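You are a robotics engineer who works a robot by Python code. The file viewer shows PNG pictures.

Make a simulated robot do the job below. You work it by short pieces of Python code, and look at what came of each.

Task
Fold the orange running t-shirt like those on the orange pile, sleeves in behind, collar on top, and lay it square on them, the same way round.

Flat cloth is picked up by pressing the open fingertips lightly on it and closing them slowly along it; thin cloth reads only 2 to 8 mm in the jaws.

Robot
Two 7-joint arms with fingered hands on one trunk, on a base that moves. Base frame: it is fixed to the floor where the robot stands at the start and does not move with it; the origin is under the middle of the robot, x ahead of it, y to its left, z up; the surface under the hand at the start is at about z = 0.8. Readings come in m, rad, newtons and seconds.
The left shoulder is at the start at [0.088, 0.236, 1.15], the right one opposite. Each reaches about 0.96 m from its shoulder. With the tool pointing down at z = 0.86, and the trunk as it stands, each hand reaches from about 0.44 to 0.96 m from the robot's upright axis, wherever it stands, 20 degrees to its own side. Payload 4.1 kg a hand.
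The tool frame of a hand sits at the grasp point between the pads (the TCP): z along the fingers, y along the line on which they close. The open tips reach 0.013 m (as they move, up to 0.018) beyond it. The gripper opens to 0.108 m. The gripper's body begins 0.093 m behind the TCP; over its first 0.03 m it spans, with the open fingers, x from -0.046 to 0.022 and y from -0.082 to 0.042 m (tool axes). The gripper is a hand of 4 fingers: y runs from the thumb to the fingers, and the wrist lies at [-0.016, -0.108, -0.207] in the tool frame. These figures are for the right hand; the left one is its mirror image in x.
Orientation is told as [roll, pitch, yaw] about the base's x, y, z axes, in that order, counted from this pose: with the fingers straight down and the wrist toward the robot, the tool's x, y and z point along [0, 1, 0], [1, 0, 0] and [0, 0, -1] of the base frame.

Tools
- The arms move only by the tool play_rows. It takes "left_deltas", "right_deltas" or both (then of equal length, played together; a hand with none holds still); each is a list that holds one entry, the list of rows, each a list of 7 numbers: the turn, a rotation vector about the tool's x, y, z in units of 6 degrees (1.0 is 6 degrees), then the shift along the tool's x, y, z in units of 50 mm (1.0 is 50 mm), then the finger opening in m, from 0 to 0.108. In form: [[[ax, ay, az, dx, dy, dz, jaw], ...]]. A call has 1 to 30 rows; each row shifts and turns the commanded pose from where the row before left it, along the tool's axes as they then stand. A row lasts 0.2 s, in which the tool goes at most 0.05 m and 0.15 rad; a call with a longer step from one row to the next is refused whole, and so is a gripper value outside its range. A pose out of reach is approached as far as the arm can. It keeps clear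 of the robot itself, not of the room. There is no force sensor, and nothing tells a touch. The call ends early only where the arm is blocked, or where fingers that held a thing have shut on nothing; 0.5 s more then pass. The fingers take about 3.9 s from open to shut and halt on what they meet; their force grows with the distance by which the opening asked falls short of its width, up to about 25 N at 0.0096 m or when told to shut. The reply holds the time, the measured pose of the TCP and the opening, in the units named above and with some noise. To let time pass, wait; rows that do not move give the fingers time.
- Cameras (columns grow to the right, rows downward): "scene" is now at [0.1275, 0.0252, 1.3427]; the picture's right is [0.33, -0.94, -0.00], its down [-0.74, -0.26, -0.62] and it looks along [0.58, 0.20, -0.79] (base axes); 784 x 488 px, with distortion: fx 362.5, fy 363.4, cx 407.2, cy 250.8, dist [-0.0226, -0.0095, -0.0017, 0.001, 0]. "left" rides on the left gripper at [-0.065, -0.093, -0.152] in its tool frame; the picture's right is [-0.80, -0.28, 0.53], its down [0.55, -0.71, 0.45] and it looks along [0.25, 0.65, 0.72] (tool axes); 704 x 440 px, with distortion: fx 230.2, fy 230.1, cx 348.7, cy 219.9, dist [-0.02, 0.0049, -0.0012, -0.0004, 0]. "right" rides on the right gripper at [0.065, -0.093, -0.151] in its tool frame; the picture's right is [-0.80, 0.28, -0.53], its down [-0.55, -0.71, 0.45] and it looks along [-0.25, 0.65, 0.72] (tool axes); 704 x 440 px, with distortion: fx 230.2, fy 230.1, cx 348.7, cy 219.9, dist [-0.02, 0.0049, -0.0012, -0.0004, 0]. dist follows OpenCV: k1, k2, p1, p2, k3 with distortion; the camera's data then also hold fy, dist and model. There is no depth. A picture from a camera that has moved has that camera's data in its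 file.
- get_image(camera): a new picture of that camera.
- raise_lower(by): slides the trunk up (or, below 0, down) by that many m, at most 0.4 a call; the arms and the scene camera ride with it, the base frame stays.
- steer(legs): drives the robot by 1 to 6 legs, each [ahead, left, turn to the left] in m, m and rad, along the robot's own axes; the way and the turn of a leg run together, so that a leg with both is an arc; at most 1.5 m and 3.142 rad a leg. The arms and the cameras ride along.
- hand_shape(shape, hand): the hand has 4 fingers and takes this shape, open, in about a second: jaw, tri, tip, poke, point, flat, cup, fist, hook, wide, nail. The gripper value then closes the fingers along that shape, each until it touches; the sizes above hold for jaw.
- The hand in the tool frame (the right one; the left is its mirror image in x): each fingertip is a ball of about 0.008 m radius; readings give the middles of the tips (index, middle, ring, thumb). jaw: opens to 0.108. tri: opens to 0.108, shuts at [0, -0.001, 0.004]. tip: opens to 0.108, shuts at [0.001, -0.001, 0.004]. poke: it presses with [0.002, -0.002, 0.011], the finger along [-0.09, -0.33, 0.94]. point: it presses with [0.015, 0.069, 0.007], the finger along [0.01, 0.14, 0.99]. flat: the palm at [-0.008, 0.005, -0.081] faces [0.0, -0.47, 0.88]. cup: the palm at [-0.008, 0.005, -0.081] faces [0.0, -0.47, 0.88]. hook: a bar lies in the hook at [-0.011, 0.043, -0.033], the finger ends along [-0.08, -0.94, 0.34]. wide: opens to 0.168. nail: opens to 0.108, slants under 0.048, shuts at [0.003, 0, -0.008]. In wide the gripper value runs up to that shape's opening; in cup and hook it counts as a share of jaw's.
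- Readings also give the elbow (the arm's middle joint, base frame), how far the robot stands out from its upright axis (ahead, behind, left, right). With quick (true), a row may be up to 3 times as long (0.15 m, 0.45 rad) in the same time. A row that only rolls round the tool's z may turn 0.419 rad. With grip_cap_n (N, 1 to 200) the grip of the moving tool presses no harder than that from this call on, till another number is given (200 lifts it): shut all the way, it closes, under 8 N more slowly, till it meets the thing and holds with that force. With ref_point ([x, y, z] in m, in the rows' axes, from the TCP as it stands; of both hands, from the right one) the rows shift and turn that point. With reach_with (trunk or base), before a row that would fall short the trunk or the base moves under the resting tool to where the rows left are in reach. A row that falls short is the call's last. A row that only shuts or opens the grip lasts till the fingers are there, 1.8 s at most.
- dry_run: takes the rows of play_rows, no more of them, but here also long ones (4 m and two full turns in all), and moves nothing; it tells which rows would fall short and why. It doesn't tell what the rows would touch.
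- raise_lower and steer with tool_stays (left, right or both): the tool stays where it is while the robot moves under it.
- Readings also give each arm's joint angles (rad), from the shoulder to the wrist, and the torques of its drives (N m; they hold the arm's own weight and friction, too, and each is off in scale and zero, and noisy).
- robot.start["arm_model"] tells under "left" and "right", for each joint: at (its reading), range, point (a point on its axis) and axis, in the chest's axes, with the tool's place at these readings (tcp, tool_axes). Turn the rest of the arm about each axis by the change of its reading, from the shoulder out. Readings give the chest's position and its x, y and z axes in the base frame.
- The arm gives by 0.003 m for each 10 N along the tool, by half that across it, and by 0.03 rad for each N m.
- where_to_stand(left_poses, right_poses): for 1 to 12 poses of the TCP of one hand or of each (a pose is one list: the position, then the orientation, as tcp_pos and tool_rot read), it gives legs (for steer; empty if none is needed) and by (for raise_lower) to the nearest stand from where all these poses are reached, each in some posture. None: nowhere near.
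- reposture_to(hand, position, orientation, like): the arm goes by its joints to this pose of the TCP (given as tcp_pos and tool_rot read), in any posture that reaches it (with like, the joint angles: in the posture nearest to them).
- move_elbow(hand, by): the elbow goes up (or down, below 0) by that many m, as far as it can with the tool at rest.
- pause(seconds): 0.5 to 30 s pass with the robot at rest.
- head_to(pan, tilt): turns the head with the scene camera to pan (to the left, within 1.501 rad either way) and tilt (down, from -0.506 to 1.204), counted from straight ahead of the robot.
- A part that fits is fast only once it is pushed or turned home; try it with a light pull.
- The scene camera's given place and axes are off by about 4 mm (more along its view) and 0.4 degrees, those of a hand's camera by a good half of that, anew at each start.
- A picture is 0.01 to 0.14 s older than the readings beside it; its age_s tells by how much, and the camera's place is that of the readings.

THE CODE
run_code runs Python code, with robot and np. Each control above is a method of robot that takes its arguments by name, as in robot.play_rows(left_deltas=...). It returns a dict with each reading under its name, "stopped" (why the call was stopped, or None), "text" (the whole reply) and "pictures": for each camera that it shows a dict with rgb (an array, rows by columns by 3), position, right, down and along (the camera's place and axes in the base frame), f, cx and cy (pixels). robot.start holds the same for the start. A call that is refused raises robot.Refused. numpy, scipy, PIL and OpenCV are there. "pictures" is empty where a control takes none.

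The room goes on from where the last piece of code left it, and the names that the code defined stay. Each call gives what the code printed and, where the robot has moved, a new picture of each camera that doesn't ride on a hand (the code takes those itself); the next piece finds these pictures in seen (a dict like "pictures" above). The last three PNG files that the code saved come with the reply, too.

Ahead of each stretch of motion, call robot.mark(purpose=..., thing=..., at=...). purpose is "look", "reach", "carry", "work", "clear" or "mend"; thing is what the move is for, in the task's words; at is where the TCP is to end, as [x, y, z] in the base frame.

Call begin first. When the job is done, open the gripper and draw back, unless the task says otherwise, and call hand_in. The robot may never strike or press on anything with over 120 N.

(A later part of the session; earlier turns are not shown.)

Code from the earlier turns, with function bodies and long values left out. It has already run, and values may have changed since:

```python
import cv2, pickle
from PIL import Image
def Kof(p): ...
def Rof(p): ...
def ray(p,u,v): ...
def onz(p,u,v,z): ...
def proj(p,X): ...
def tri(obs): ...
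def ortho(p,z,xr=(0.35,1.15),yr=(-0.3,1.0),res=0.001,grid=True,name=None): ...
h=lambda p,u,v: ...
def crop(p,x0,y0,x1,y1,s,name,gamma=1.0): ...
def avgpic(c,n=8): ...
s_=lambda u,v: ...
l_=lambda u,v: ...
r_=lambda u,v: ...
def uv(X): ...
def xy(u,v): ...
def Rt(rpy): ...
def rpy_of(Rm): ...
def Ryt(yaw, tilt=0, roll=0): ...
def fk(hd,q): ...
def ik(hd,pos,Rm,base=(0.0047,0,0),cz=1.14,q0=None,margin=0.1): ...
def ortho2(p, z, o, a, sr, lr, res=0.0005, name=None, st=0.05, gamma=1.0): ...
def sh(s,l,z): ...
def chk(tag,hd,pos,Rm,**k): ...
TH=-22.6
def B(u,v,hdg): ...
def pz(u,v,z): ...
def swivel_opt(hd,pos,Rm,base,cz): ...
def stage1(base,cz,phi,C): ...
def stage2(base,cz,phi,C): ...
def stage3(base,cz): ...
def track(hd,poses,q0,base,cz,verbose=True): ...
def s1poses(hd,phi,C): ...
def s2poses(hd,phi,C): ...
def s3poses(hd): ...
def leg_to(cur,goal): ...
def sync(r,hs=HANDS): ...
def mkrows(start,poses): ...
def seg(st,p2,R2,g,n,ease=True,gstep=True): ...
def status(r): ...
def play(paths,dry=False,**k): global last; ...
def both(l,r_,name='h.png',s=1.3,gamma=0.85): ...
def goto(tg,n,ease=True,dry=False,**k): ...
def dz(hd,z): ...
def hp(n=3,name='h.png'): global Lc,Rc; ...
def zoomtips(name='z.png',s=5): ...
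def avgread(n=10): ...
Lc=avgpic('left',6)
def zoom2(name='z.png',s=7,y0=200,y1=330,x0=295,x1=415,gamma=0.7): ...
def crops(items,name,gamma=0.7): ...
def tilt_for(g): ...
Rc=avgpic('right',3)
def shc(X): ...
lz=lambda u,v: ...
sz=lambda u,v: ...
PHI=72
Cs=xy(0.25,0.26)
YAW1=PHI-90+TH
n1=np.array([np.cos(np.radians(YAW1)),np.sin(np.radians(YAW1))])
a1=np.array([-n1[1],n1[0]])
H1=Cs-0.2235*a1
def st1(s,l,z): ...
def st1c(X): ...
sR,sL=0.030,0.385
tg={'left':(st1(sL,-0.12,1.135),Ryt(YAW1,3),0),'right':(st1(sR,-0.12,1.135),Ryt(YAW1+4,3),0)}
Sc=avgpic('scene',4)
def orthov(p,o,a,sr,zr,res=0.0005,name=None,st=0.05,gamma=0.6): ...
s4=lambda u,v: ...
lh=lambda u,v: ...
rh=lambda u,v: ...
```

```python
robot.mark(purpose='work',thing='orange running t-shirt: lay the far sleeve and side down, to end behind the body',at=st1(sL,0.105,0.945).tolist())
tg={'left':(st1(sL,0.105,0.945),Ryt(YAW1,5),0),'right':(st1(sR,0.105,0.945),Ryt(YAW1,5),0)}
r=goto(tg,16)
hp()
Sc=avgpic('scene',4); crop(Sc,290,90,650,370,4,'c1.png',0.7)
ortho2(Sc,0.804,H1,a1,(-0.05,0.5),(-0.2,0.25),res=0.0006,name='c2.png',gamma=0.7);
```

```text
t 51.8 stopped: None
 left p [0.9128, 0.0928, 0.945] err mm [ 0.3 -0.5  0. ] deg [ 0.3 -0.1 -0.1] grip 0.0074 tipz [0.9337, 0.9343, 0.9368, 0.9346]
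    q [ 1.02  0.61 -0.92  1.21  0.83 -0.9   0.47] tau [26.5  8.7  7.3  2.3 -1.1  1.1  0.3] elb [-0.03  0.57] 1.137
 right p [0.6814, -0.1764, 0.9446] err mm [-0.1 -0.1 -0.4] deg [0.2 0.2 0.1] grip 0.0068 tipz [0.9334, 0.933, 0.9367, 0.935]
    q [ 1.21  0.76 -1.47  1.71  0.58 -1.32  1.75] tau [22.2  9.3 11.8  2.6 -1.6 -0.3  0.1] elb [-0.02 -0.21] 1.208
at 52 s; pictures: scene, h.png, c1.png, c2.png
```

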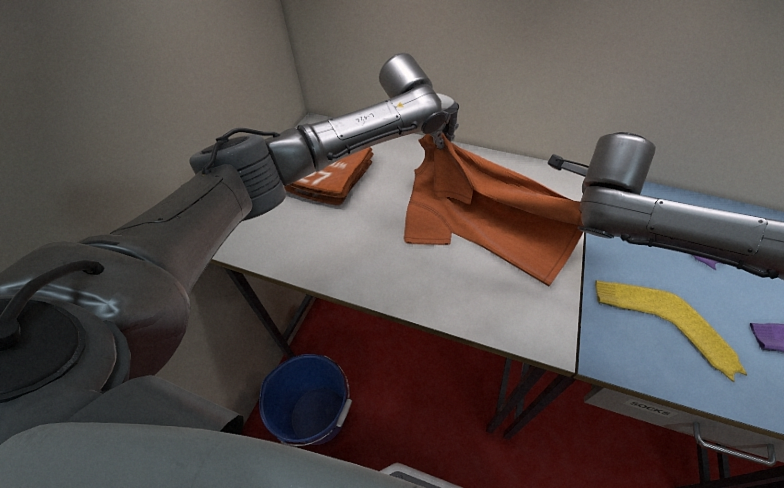

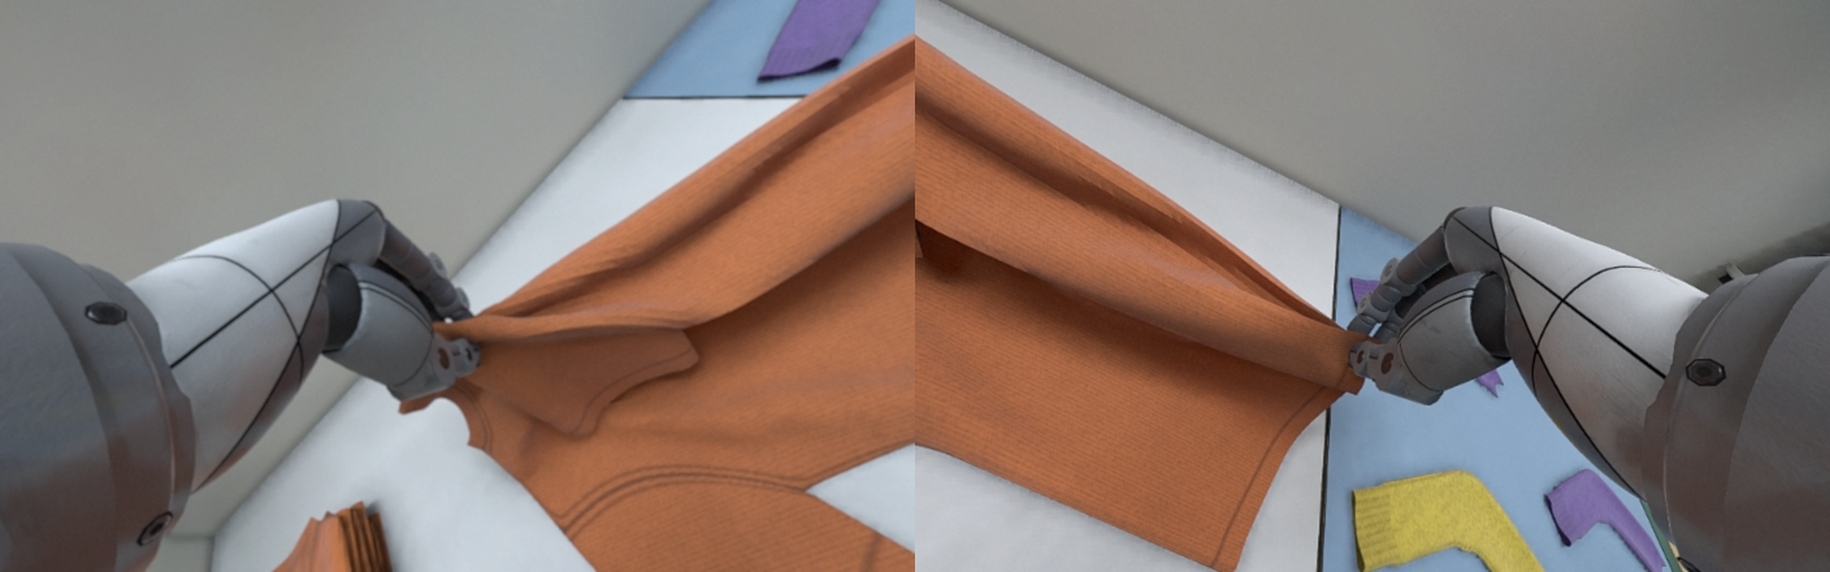

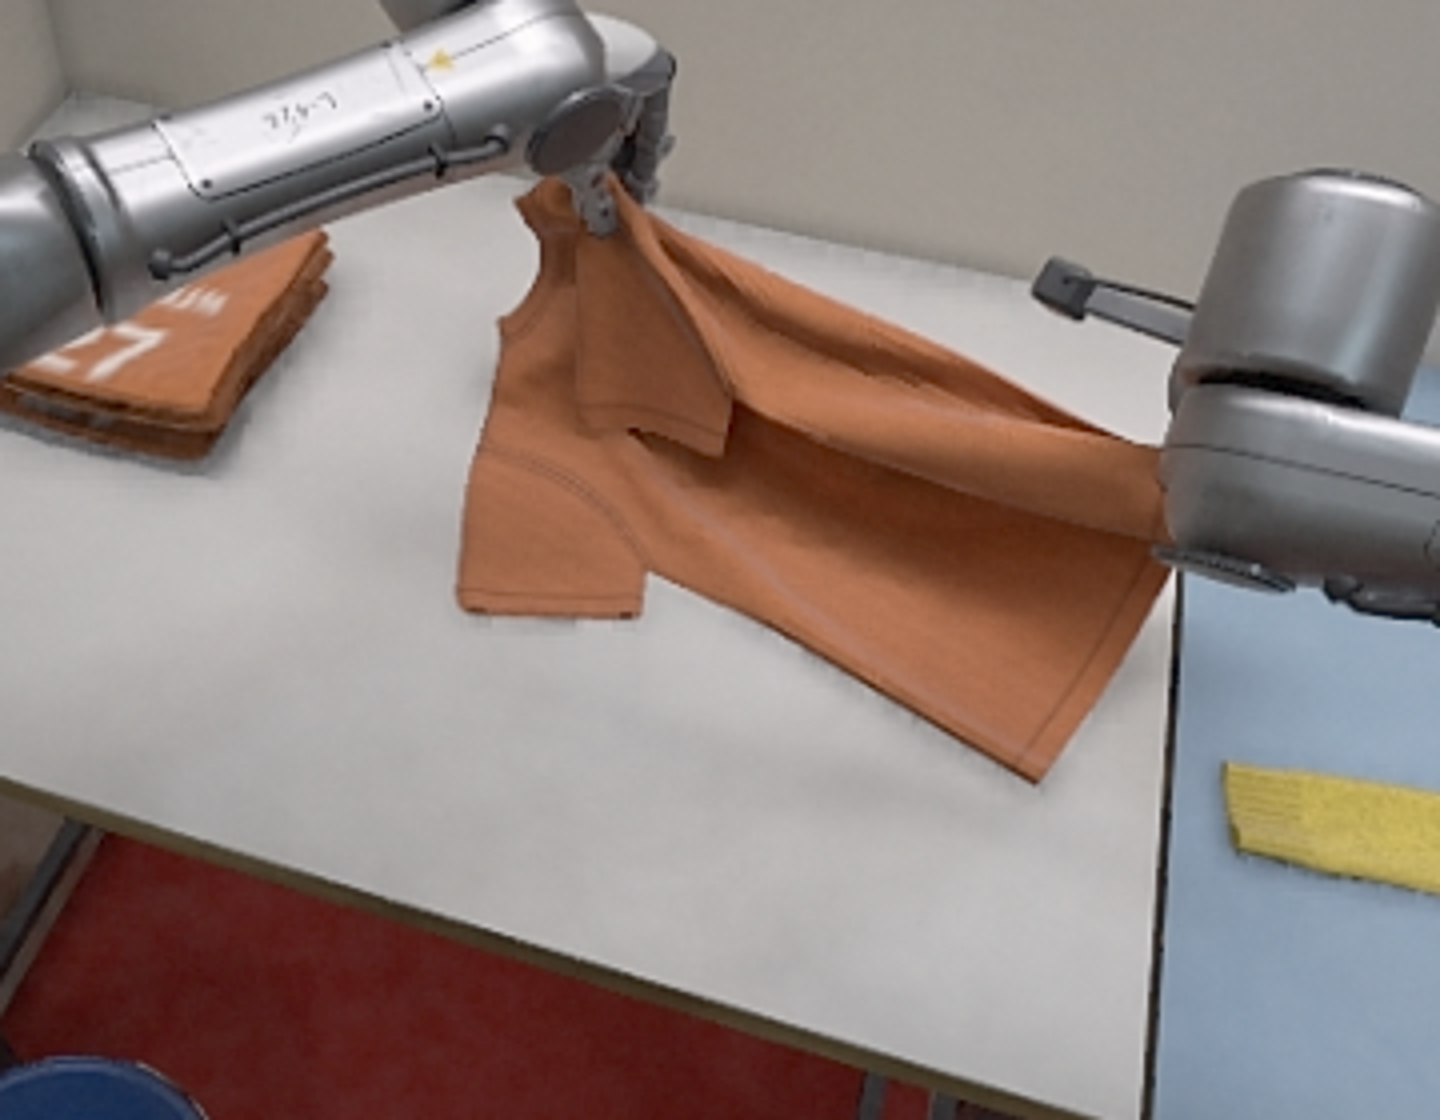

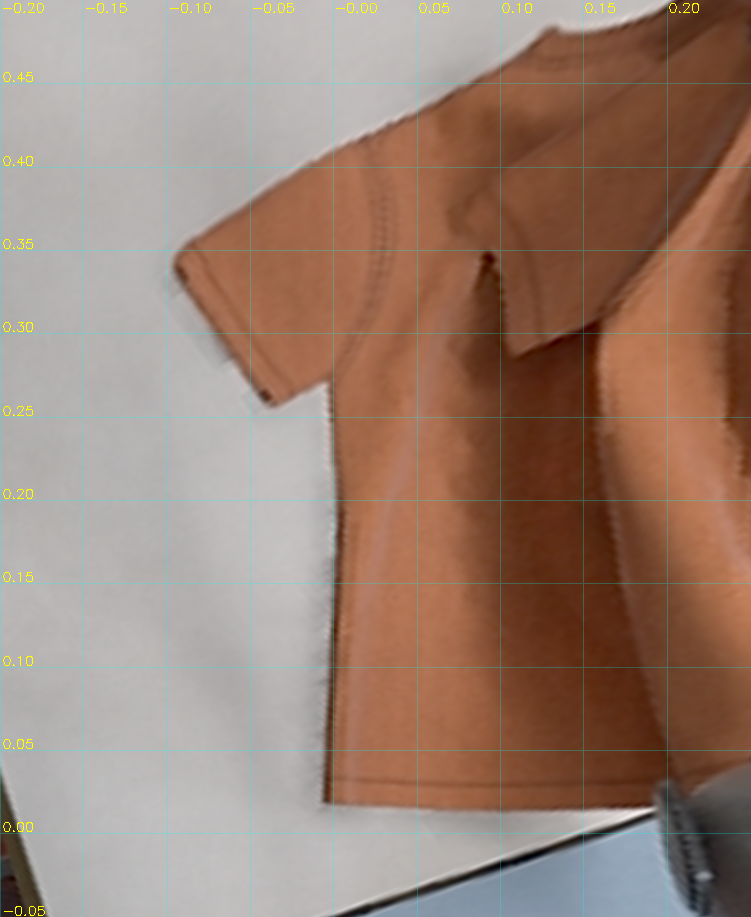

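```python
from scipy.interpolate import PchipInterpolator
def lay_path(keys,n,yaws=(0,0),ss=None):
    # keys: (l,z,tilt); the first is the present place
    keys=np.array(keys,float); d=np.r_[0,np.cumsum(np.linalg.norm(np.diff(keys[:,:2],axis=0),axis=1))]
    f=PchipInterpolator(d/d[-1],keys); out={}
    t=np.arange(1,n+1)/n; e=0.6*t+0.4*(3*t*t-2*t**3)
    for hd,s,yw in (('left',sL,yaws[0]),('right',sR,yaws[1])):
        out[hd]=[[st1(s,l,z),Ryt(YAW1+yw,tl),0.0] for l,z,tl in f(e)]
    return out
full=lay_path([(0.105,0.945,5),(0.068,0.918,10),(0.0,0.868,24),(-0.04,0.843,33),(-0.066,0.832,38)],18)
play(full,dry=True)
robot.mark(purpose='work',thing='orange running t-shirt: lay the body over both sleeves',at=st1(sL,-0.066,0.832).tolist())
r=play(lay_path([(0.105,0.945,5),(0.068,0.918,10),(0.0,0.868,24)],11))
hp()
Sc=avgpic('scene',4); crop(Sc,290,90,650,370,4,'c1.png',0.7)
```

```text
every row is in reach
left fingertips at the last pose, as now bent (base frame): [[0.786, 0.191, 0.836], [0.798, 0.205, 0.836], [0.805, 0.222, 0.835], [0.779, 0.207, 0.826]]
right fingertips at the last pose, as now bent (base frame): [[0.565, -0.065, 0.836], [0.554, -0.08, 0.836], [0.538, -0.089, 0.835], [0.549, -0.06, 0.828]]
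t 54.7 stopped: None
 left p [0.833, 0.1619, 0.8682] err mm [0.2 0.3 0.2] deg [-0. -0. -0.] grip 0.0084 tipz [0.8606, 0.8614, 0.8617, 0.8559]
    q [ 0.5   0.68 -0.74  1.58  0.2  -0.58  0.74] tau [19.   7.8  7.2  4.5 -1.   1.2  0.4] elb [-0.17  0.64] 1.015
 right p [0.6017, -0.1071, 0.8678] err mm [-0.1  0.9 -0.2] deg [0.1 0.2 0.1] grip 0.0048 tipz [0.8608, 0.8603, 0.8617, 0.8557]
    q [ 1.01  0.65 -1.69  1.86 -0.01 -1.63  2.1 ] tau [18.2  8.6 10.4  5.5 -1.4 -0.7  0. ] elb [-0.05 -0.2 ] 1.118
at 55 s; pictures: scene, h.png, c1.png
```

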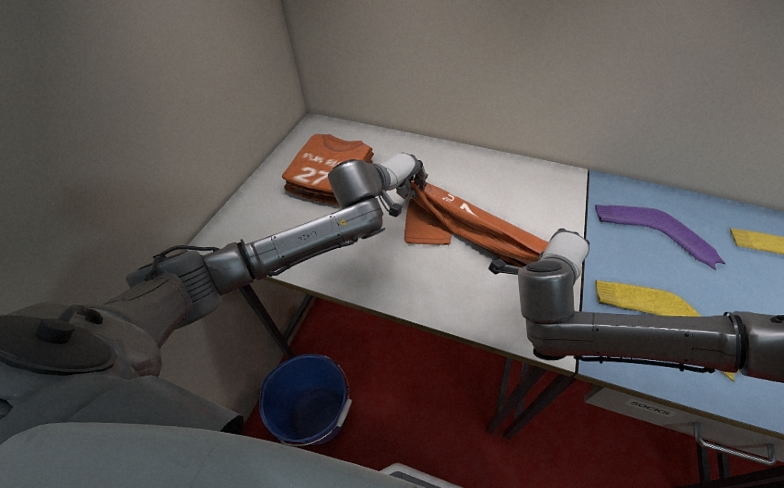

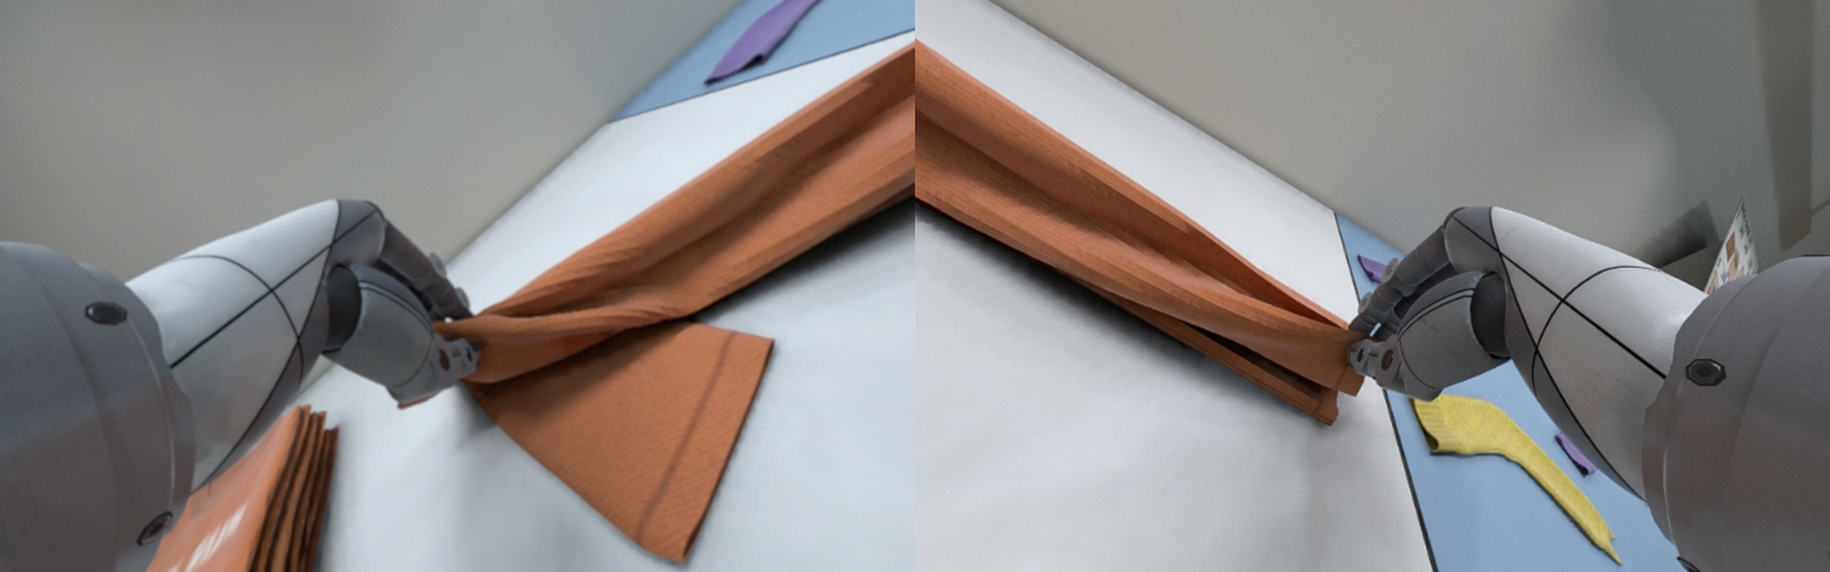

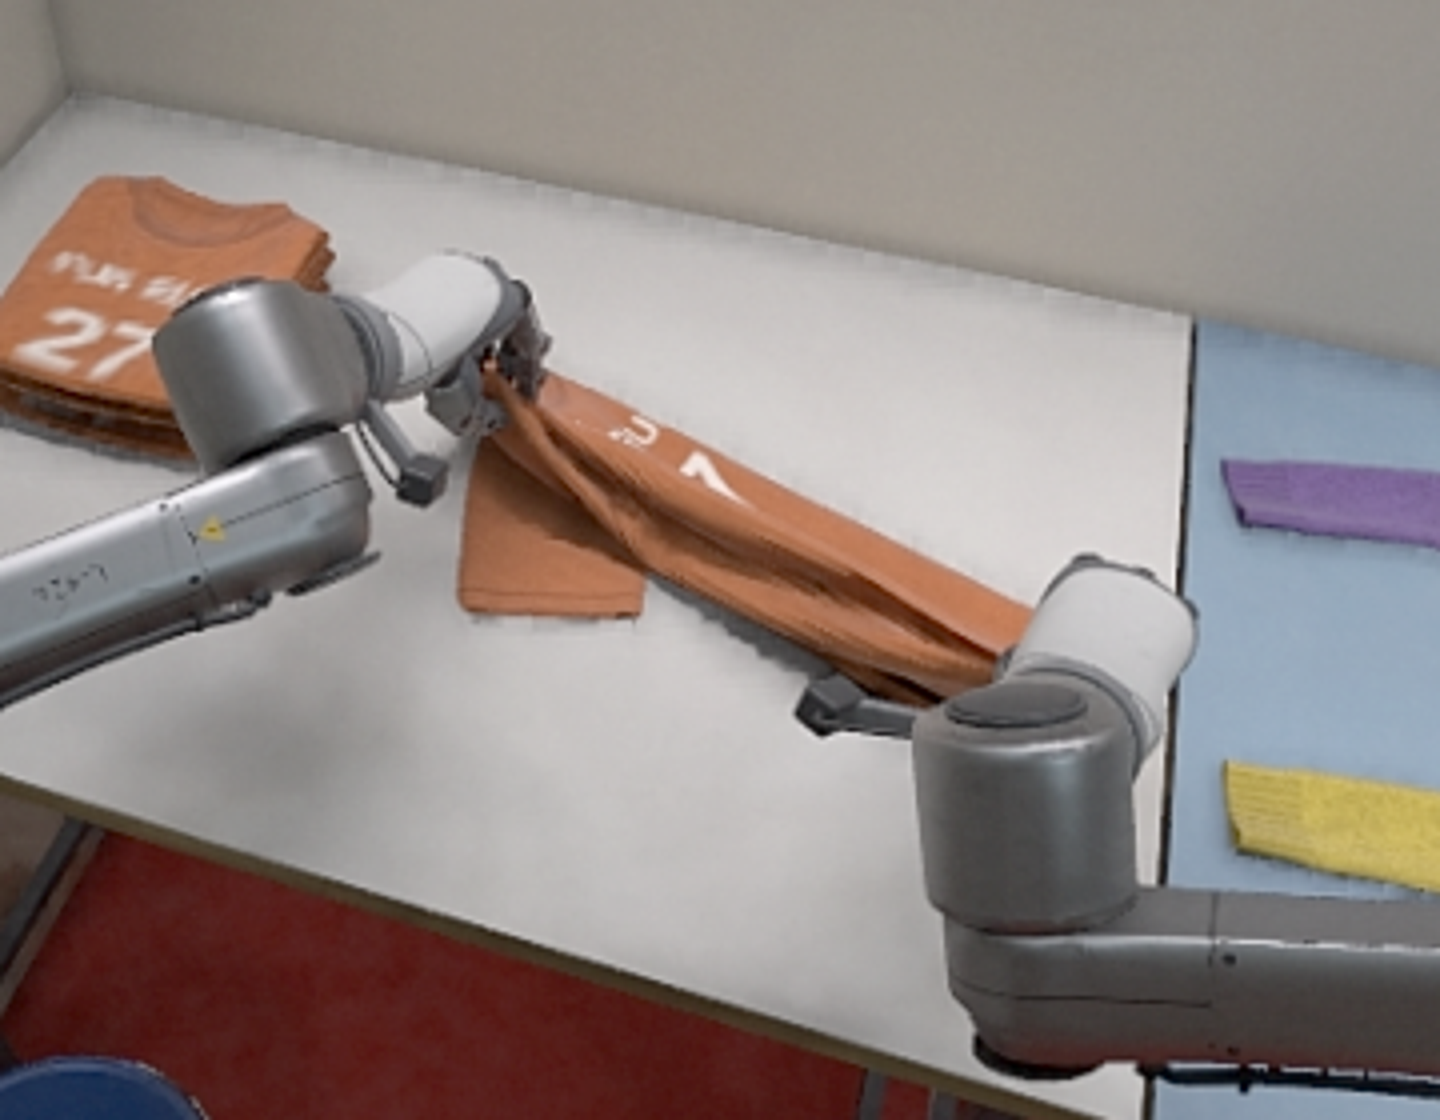

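```python
r=play(lay_path([(0.0,0.868,24),(-0.04,0.843,33),(-0.068,0.832,40)],8))
hp(); zoom2(y0=180,y1=370,x0=290,x1=460,s=5)
Sc=avgpic('scene',4); crop(Sc,290,90,650,370,4,'c1.png',0.7)
```

```text
t 56.9 stopped: None
 left p [0.7809, 0.2057, 0.8317] err mm [-0.3 -0.1 -0.3] deg [ 0.1  0.3 -0.1] grip 0.0062 tipz [0.8272, 0.828, 0.8266, 0.8182]
    q [ 0.15  0.5  -0.46  1.58 -0.17 -0.2   0.7 ] tau [13.5  6.8  4.2  6.5 -0.7  1.2  0.3] elb [-0.29  0.6 ] 0.934
 right p [0.5501, -0.0634, 0.8323] err mm [-0.1  0.3  0.3] deg [ 0.2 -0.   0.2] grip 0.0056 tipz [0.8289, 0.8282, 0.8266, 0.8207]
    q [ 0.89  0.5  -1.87  1.77 -0.35 -1.9   2.23] tau [16.3  5.1  8.7  5.8 -1.3 -0.8  0.1] elb [-0.07 -0.16] 1.056
at 58 s; pictures: scene, h.png, z.png, c1.png
```

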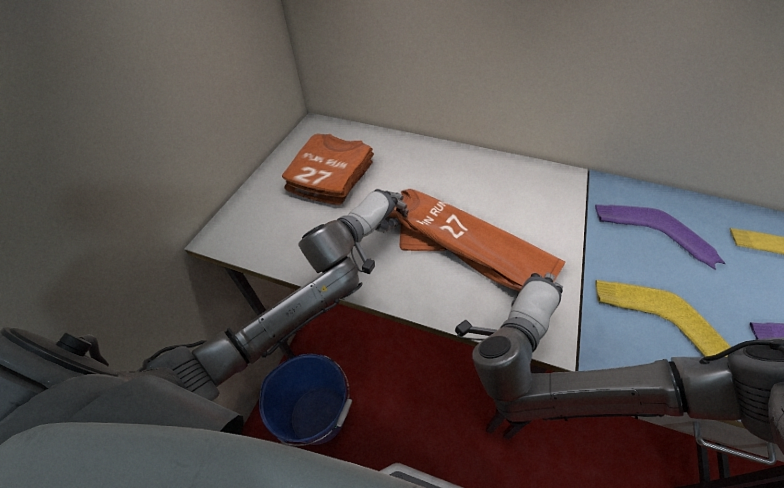

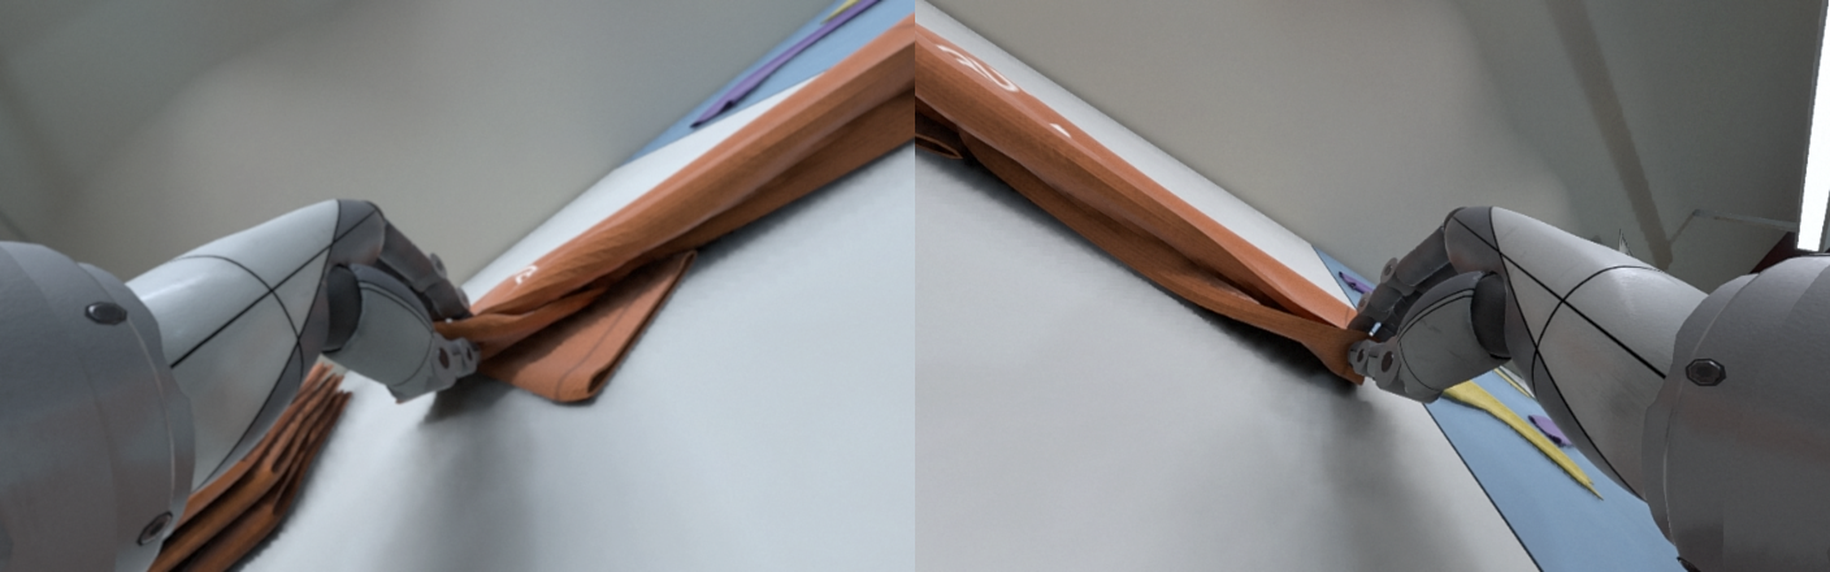

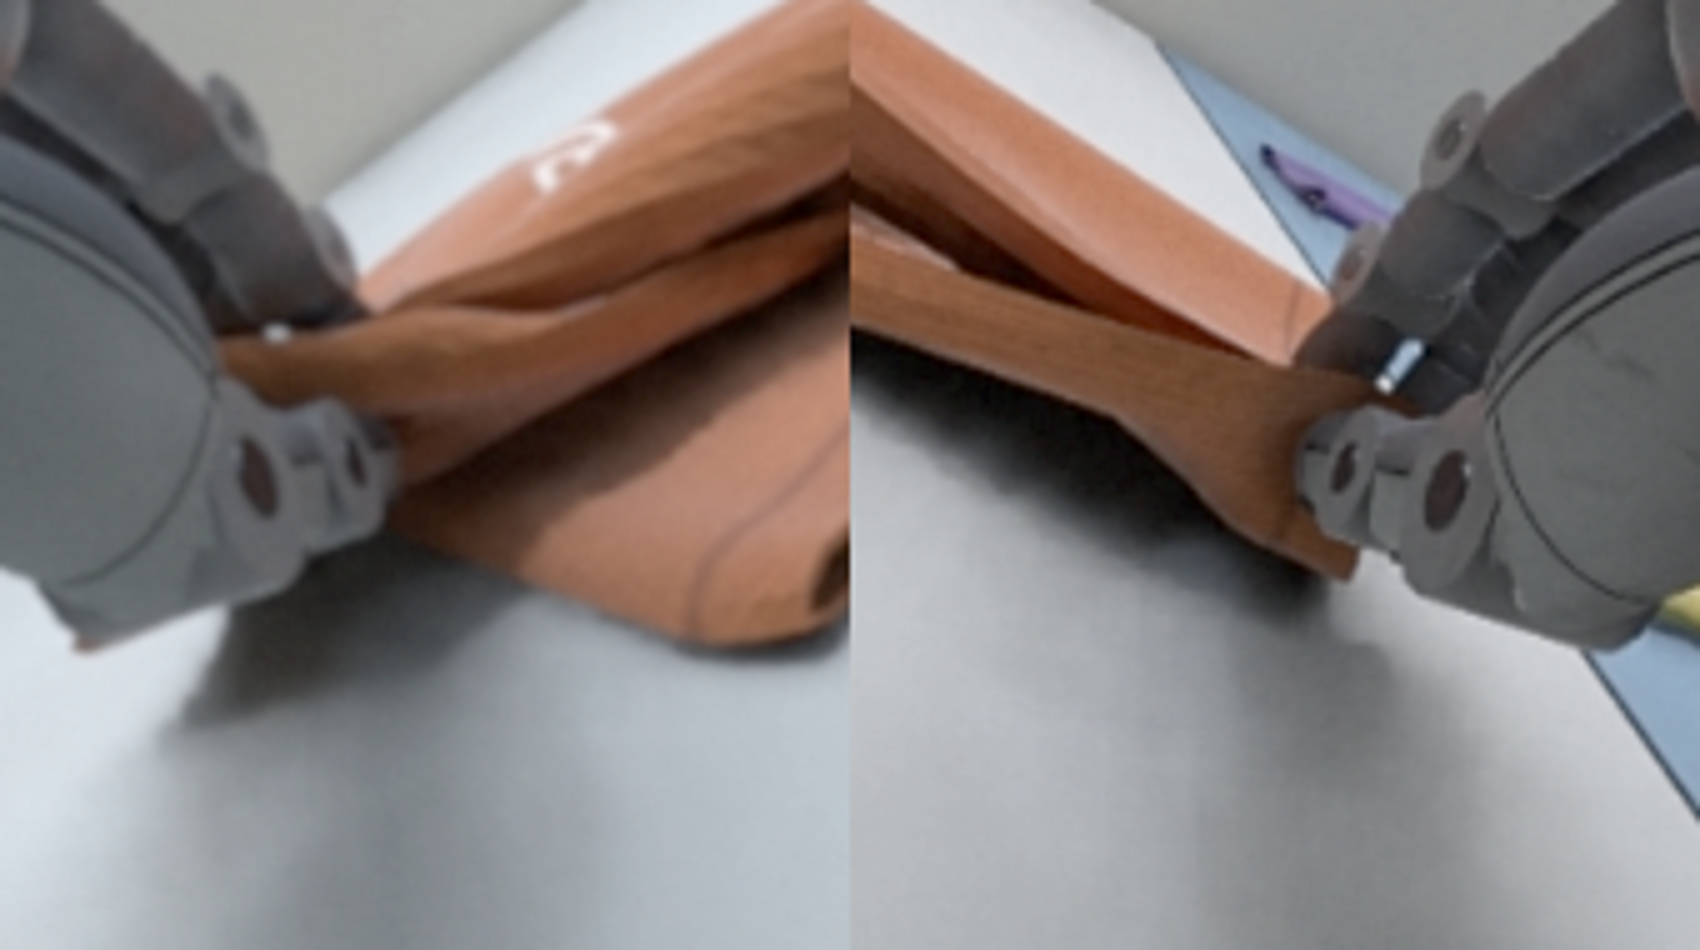

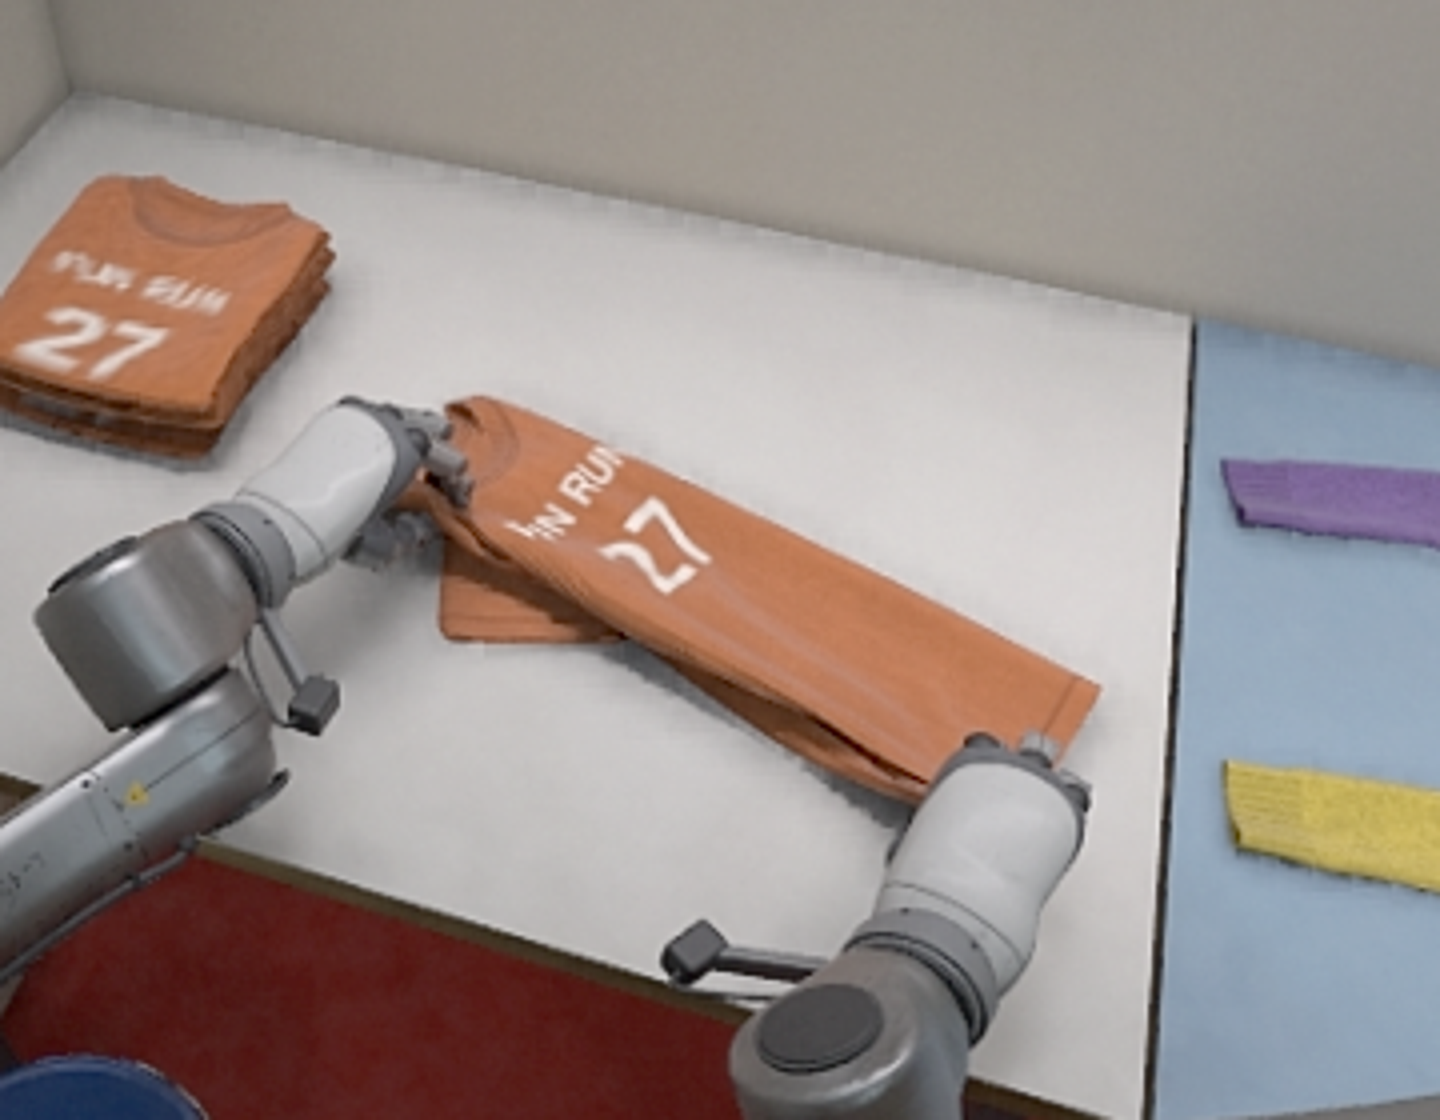

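```python
Sc=avgpic('scene',8)
i1=ortho2(Sc,0.804,H1,a1,(-0.05,0.5),(-0.2,0.15),res=0.0005,gamma=0.7)
i2=ortho2(Sc,0.825,H1,a1,(-0.05,0.5),(-0.2,0.15),res=0.0005,gamma=0.7)
Image.fromarray(np.hstack([i1,i2])).save('c2.png')
crops([(Lc,340,120,600,330,6)],'c1.png',0.6)
crops([(Rc,0,0,360,320,4)],'c3.png',0.6)
```

```text
at 58 s; pictures: c2.png, c1.png, c3.png
```

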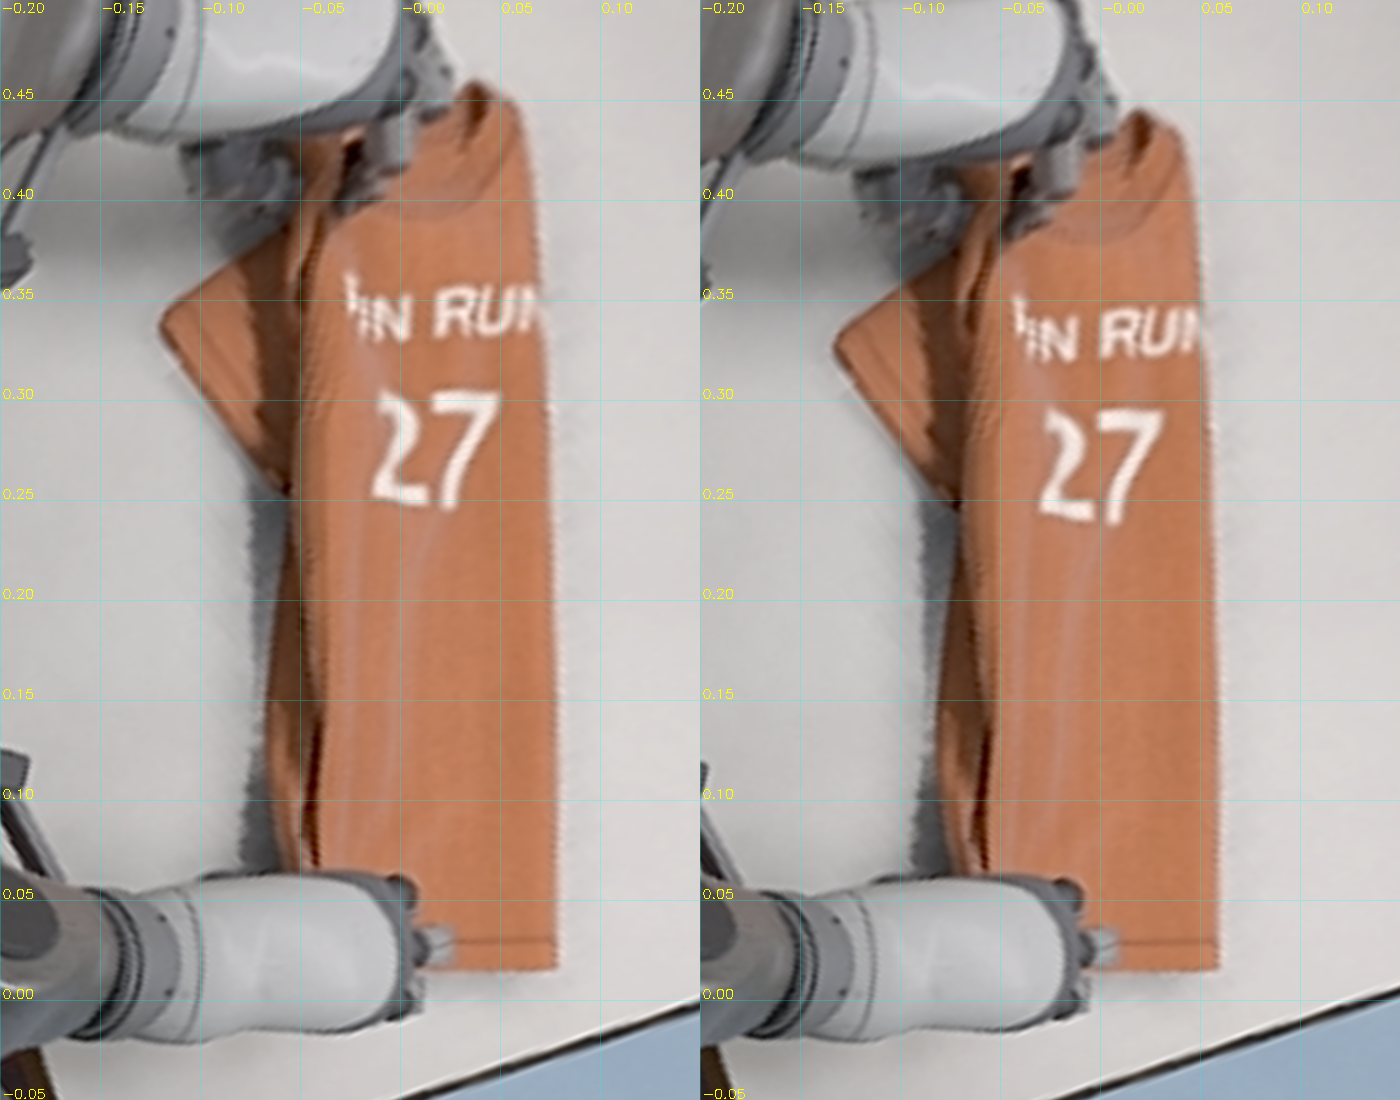

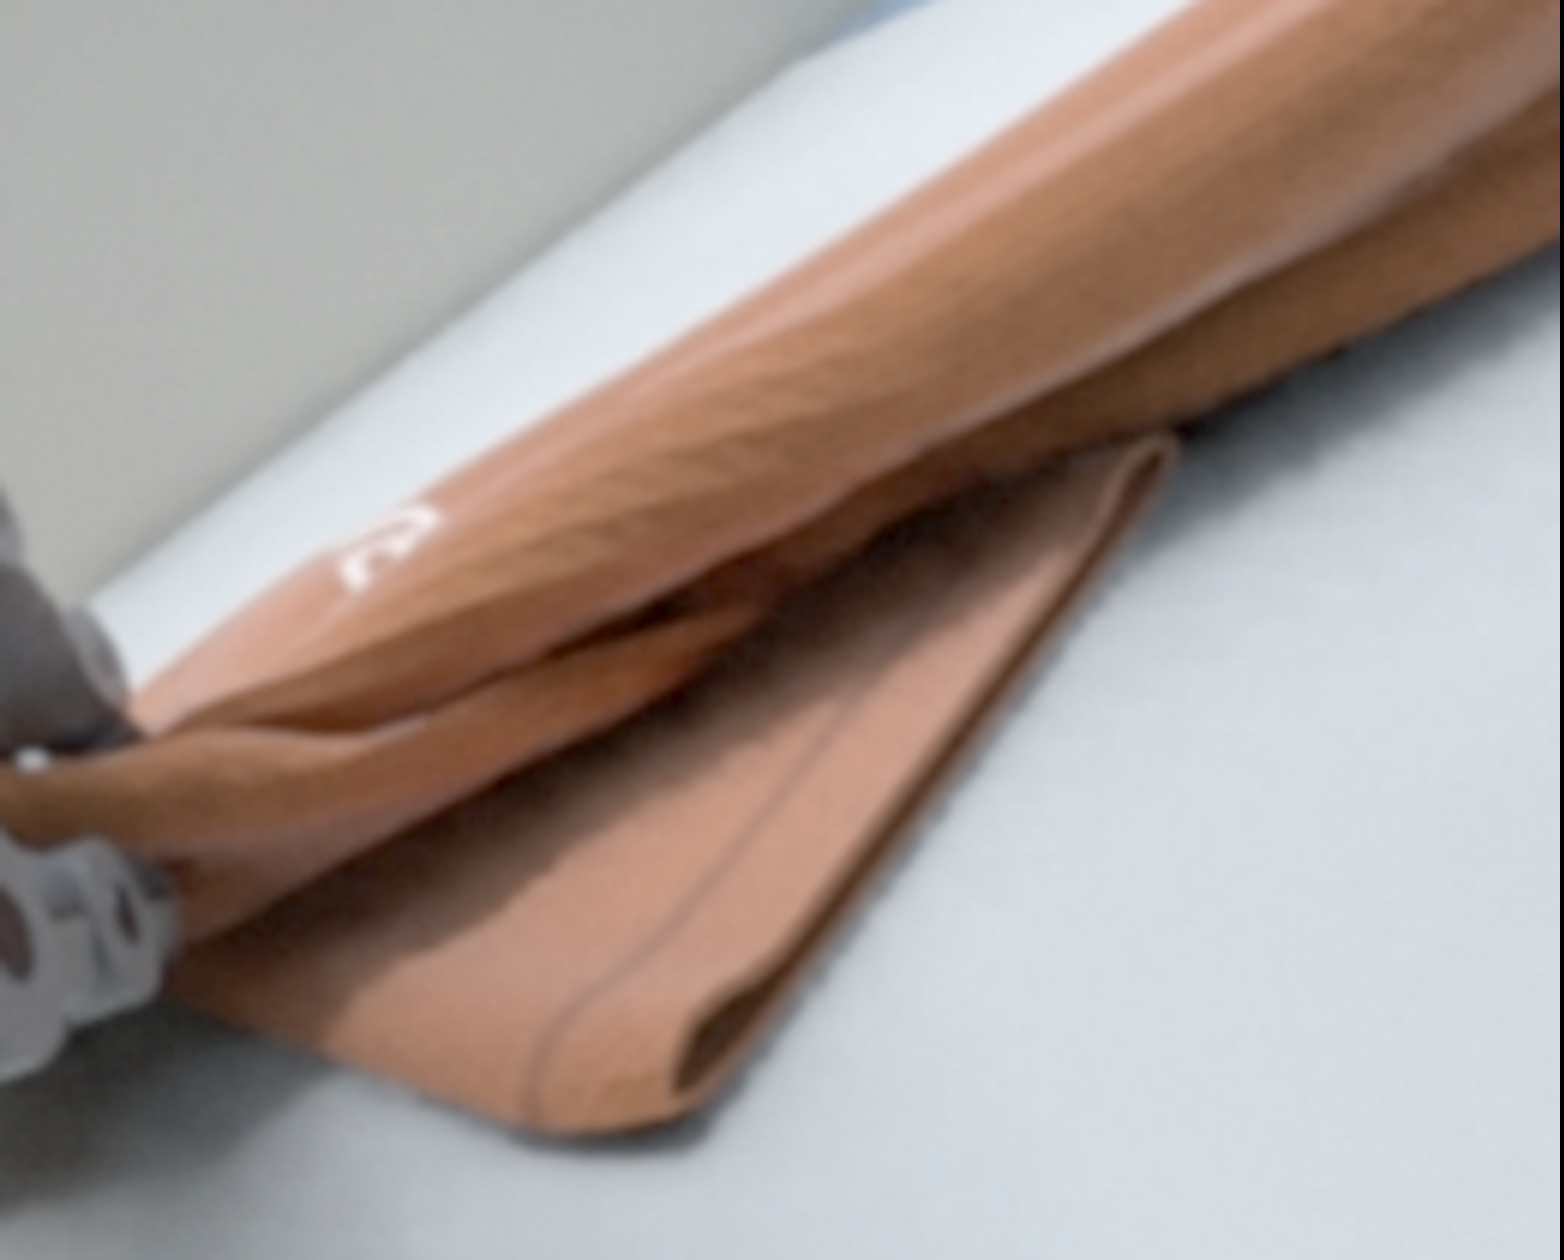

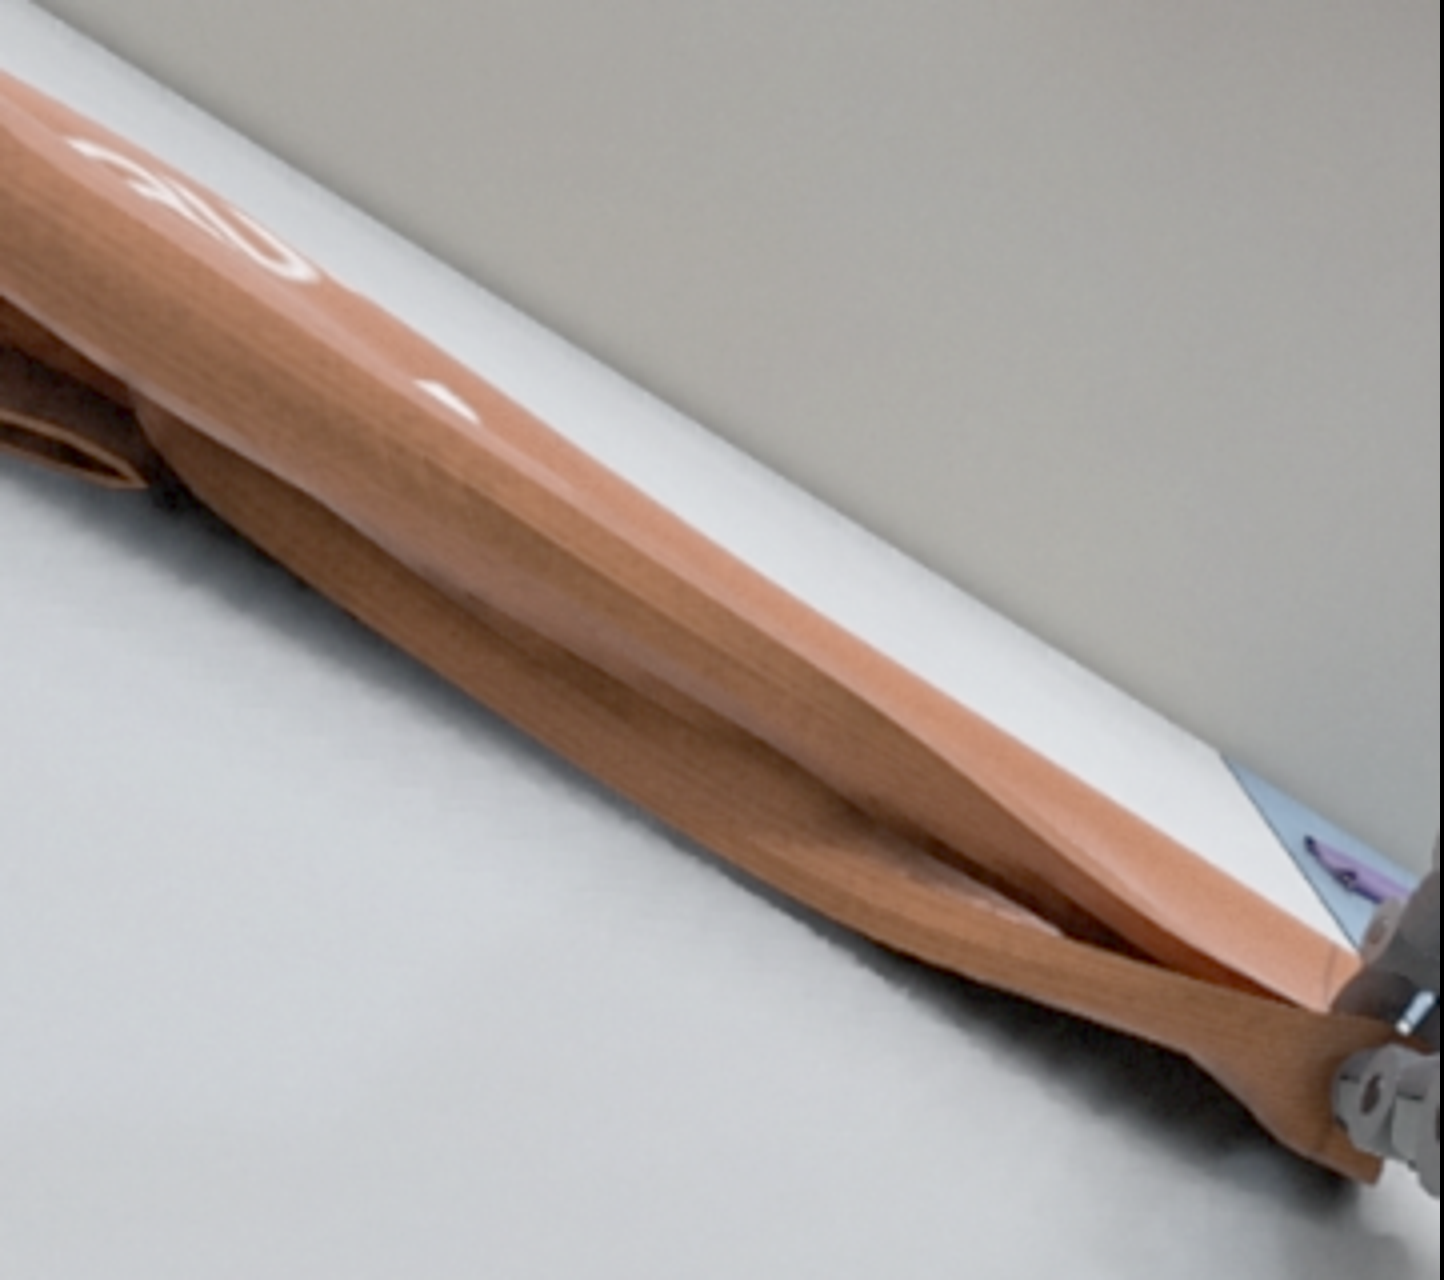

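```python
robot.mark(purpose='mend',thing='orange running t-shirt: shift the far fold outward so its sleeve is covered',at=st1(sL,-0.102,0.83).tolist())
r=play(lay_path([(-0.068,0.832,40),(-0.02,0.895,32),(0.045,0.960,25)],12))
hp()
Sc=avgpic('scene',4); crop(Sc,290,90,650,370,4,'c1.png',0.7)
ortho2(Sc,0.804,H1,a1,(-0.05,0.5),(-0.2,0.25),res=0.0006,name='c2.png',gamma=0.7);
```

```text
t 61.5 stopped: None
 left p [0.867, 0.1316, 0.9603] err mm [ 0.  -0.7  0.3] deg [-0.2 -0.1  0.3] grip 0.0062 tipz [0.953, 0.9537, 0.9539, 0.947]
    q [ 0.68  0.73 -0.76  1.61  0.33 -0.69  0.76] tau [21.2  8.8  7.9  3.9 -1.2  1.2  0.3] elb [-0.13  0.64] 1.064
 right p [0.6357, -0.1374, 0.9601] err mm [-0.3 -0.2  0.1] deg [ 0.1 -0.1  0. ] grip 0.005 tipz [0.9529, 0.9526, 0.9533, 0.9476]
    q [ 1.12  0.74 -1.58  1.94  0.11 -1.62  1.99] tau [19.9  9.  11.   4.3 -1.6 -0.6  0.1] elb [-0.04 -0.22] 1.173
at 61 s; pictures: scene, h.png, c1.png, c2.png
```

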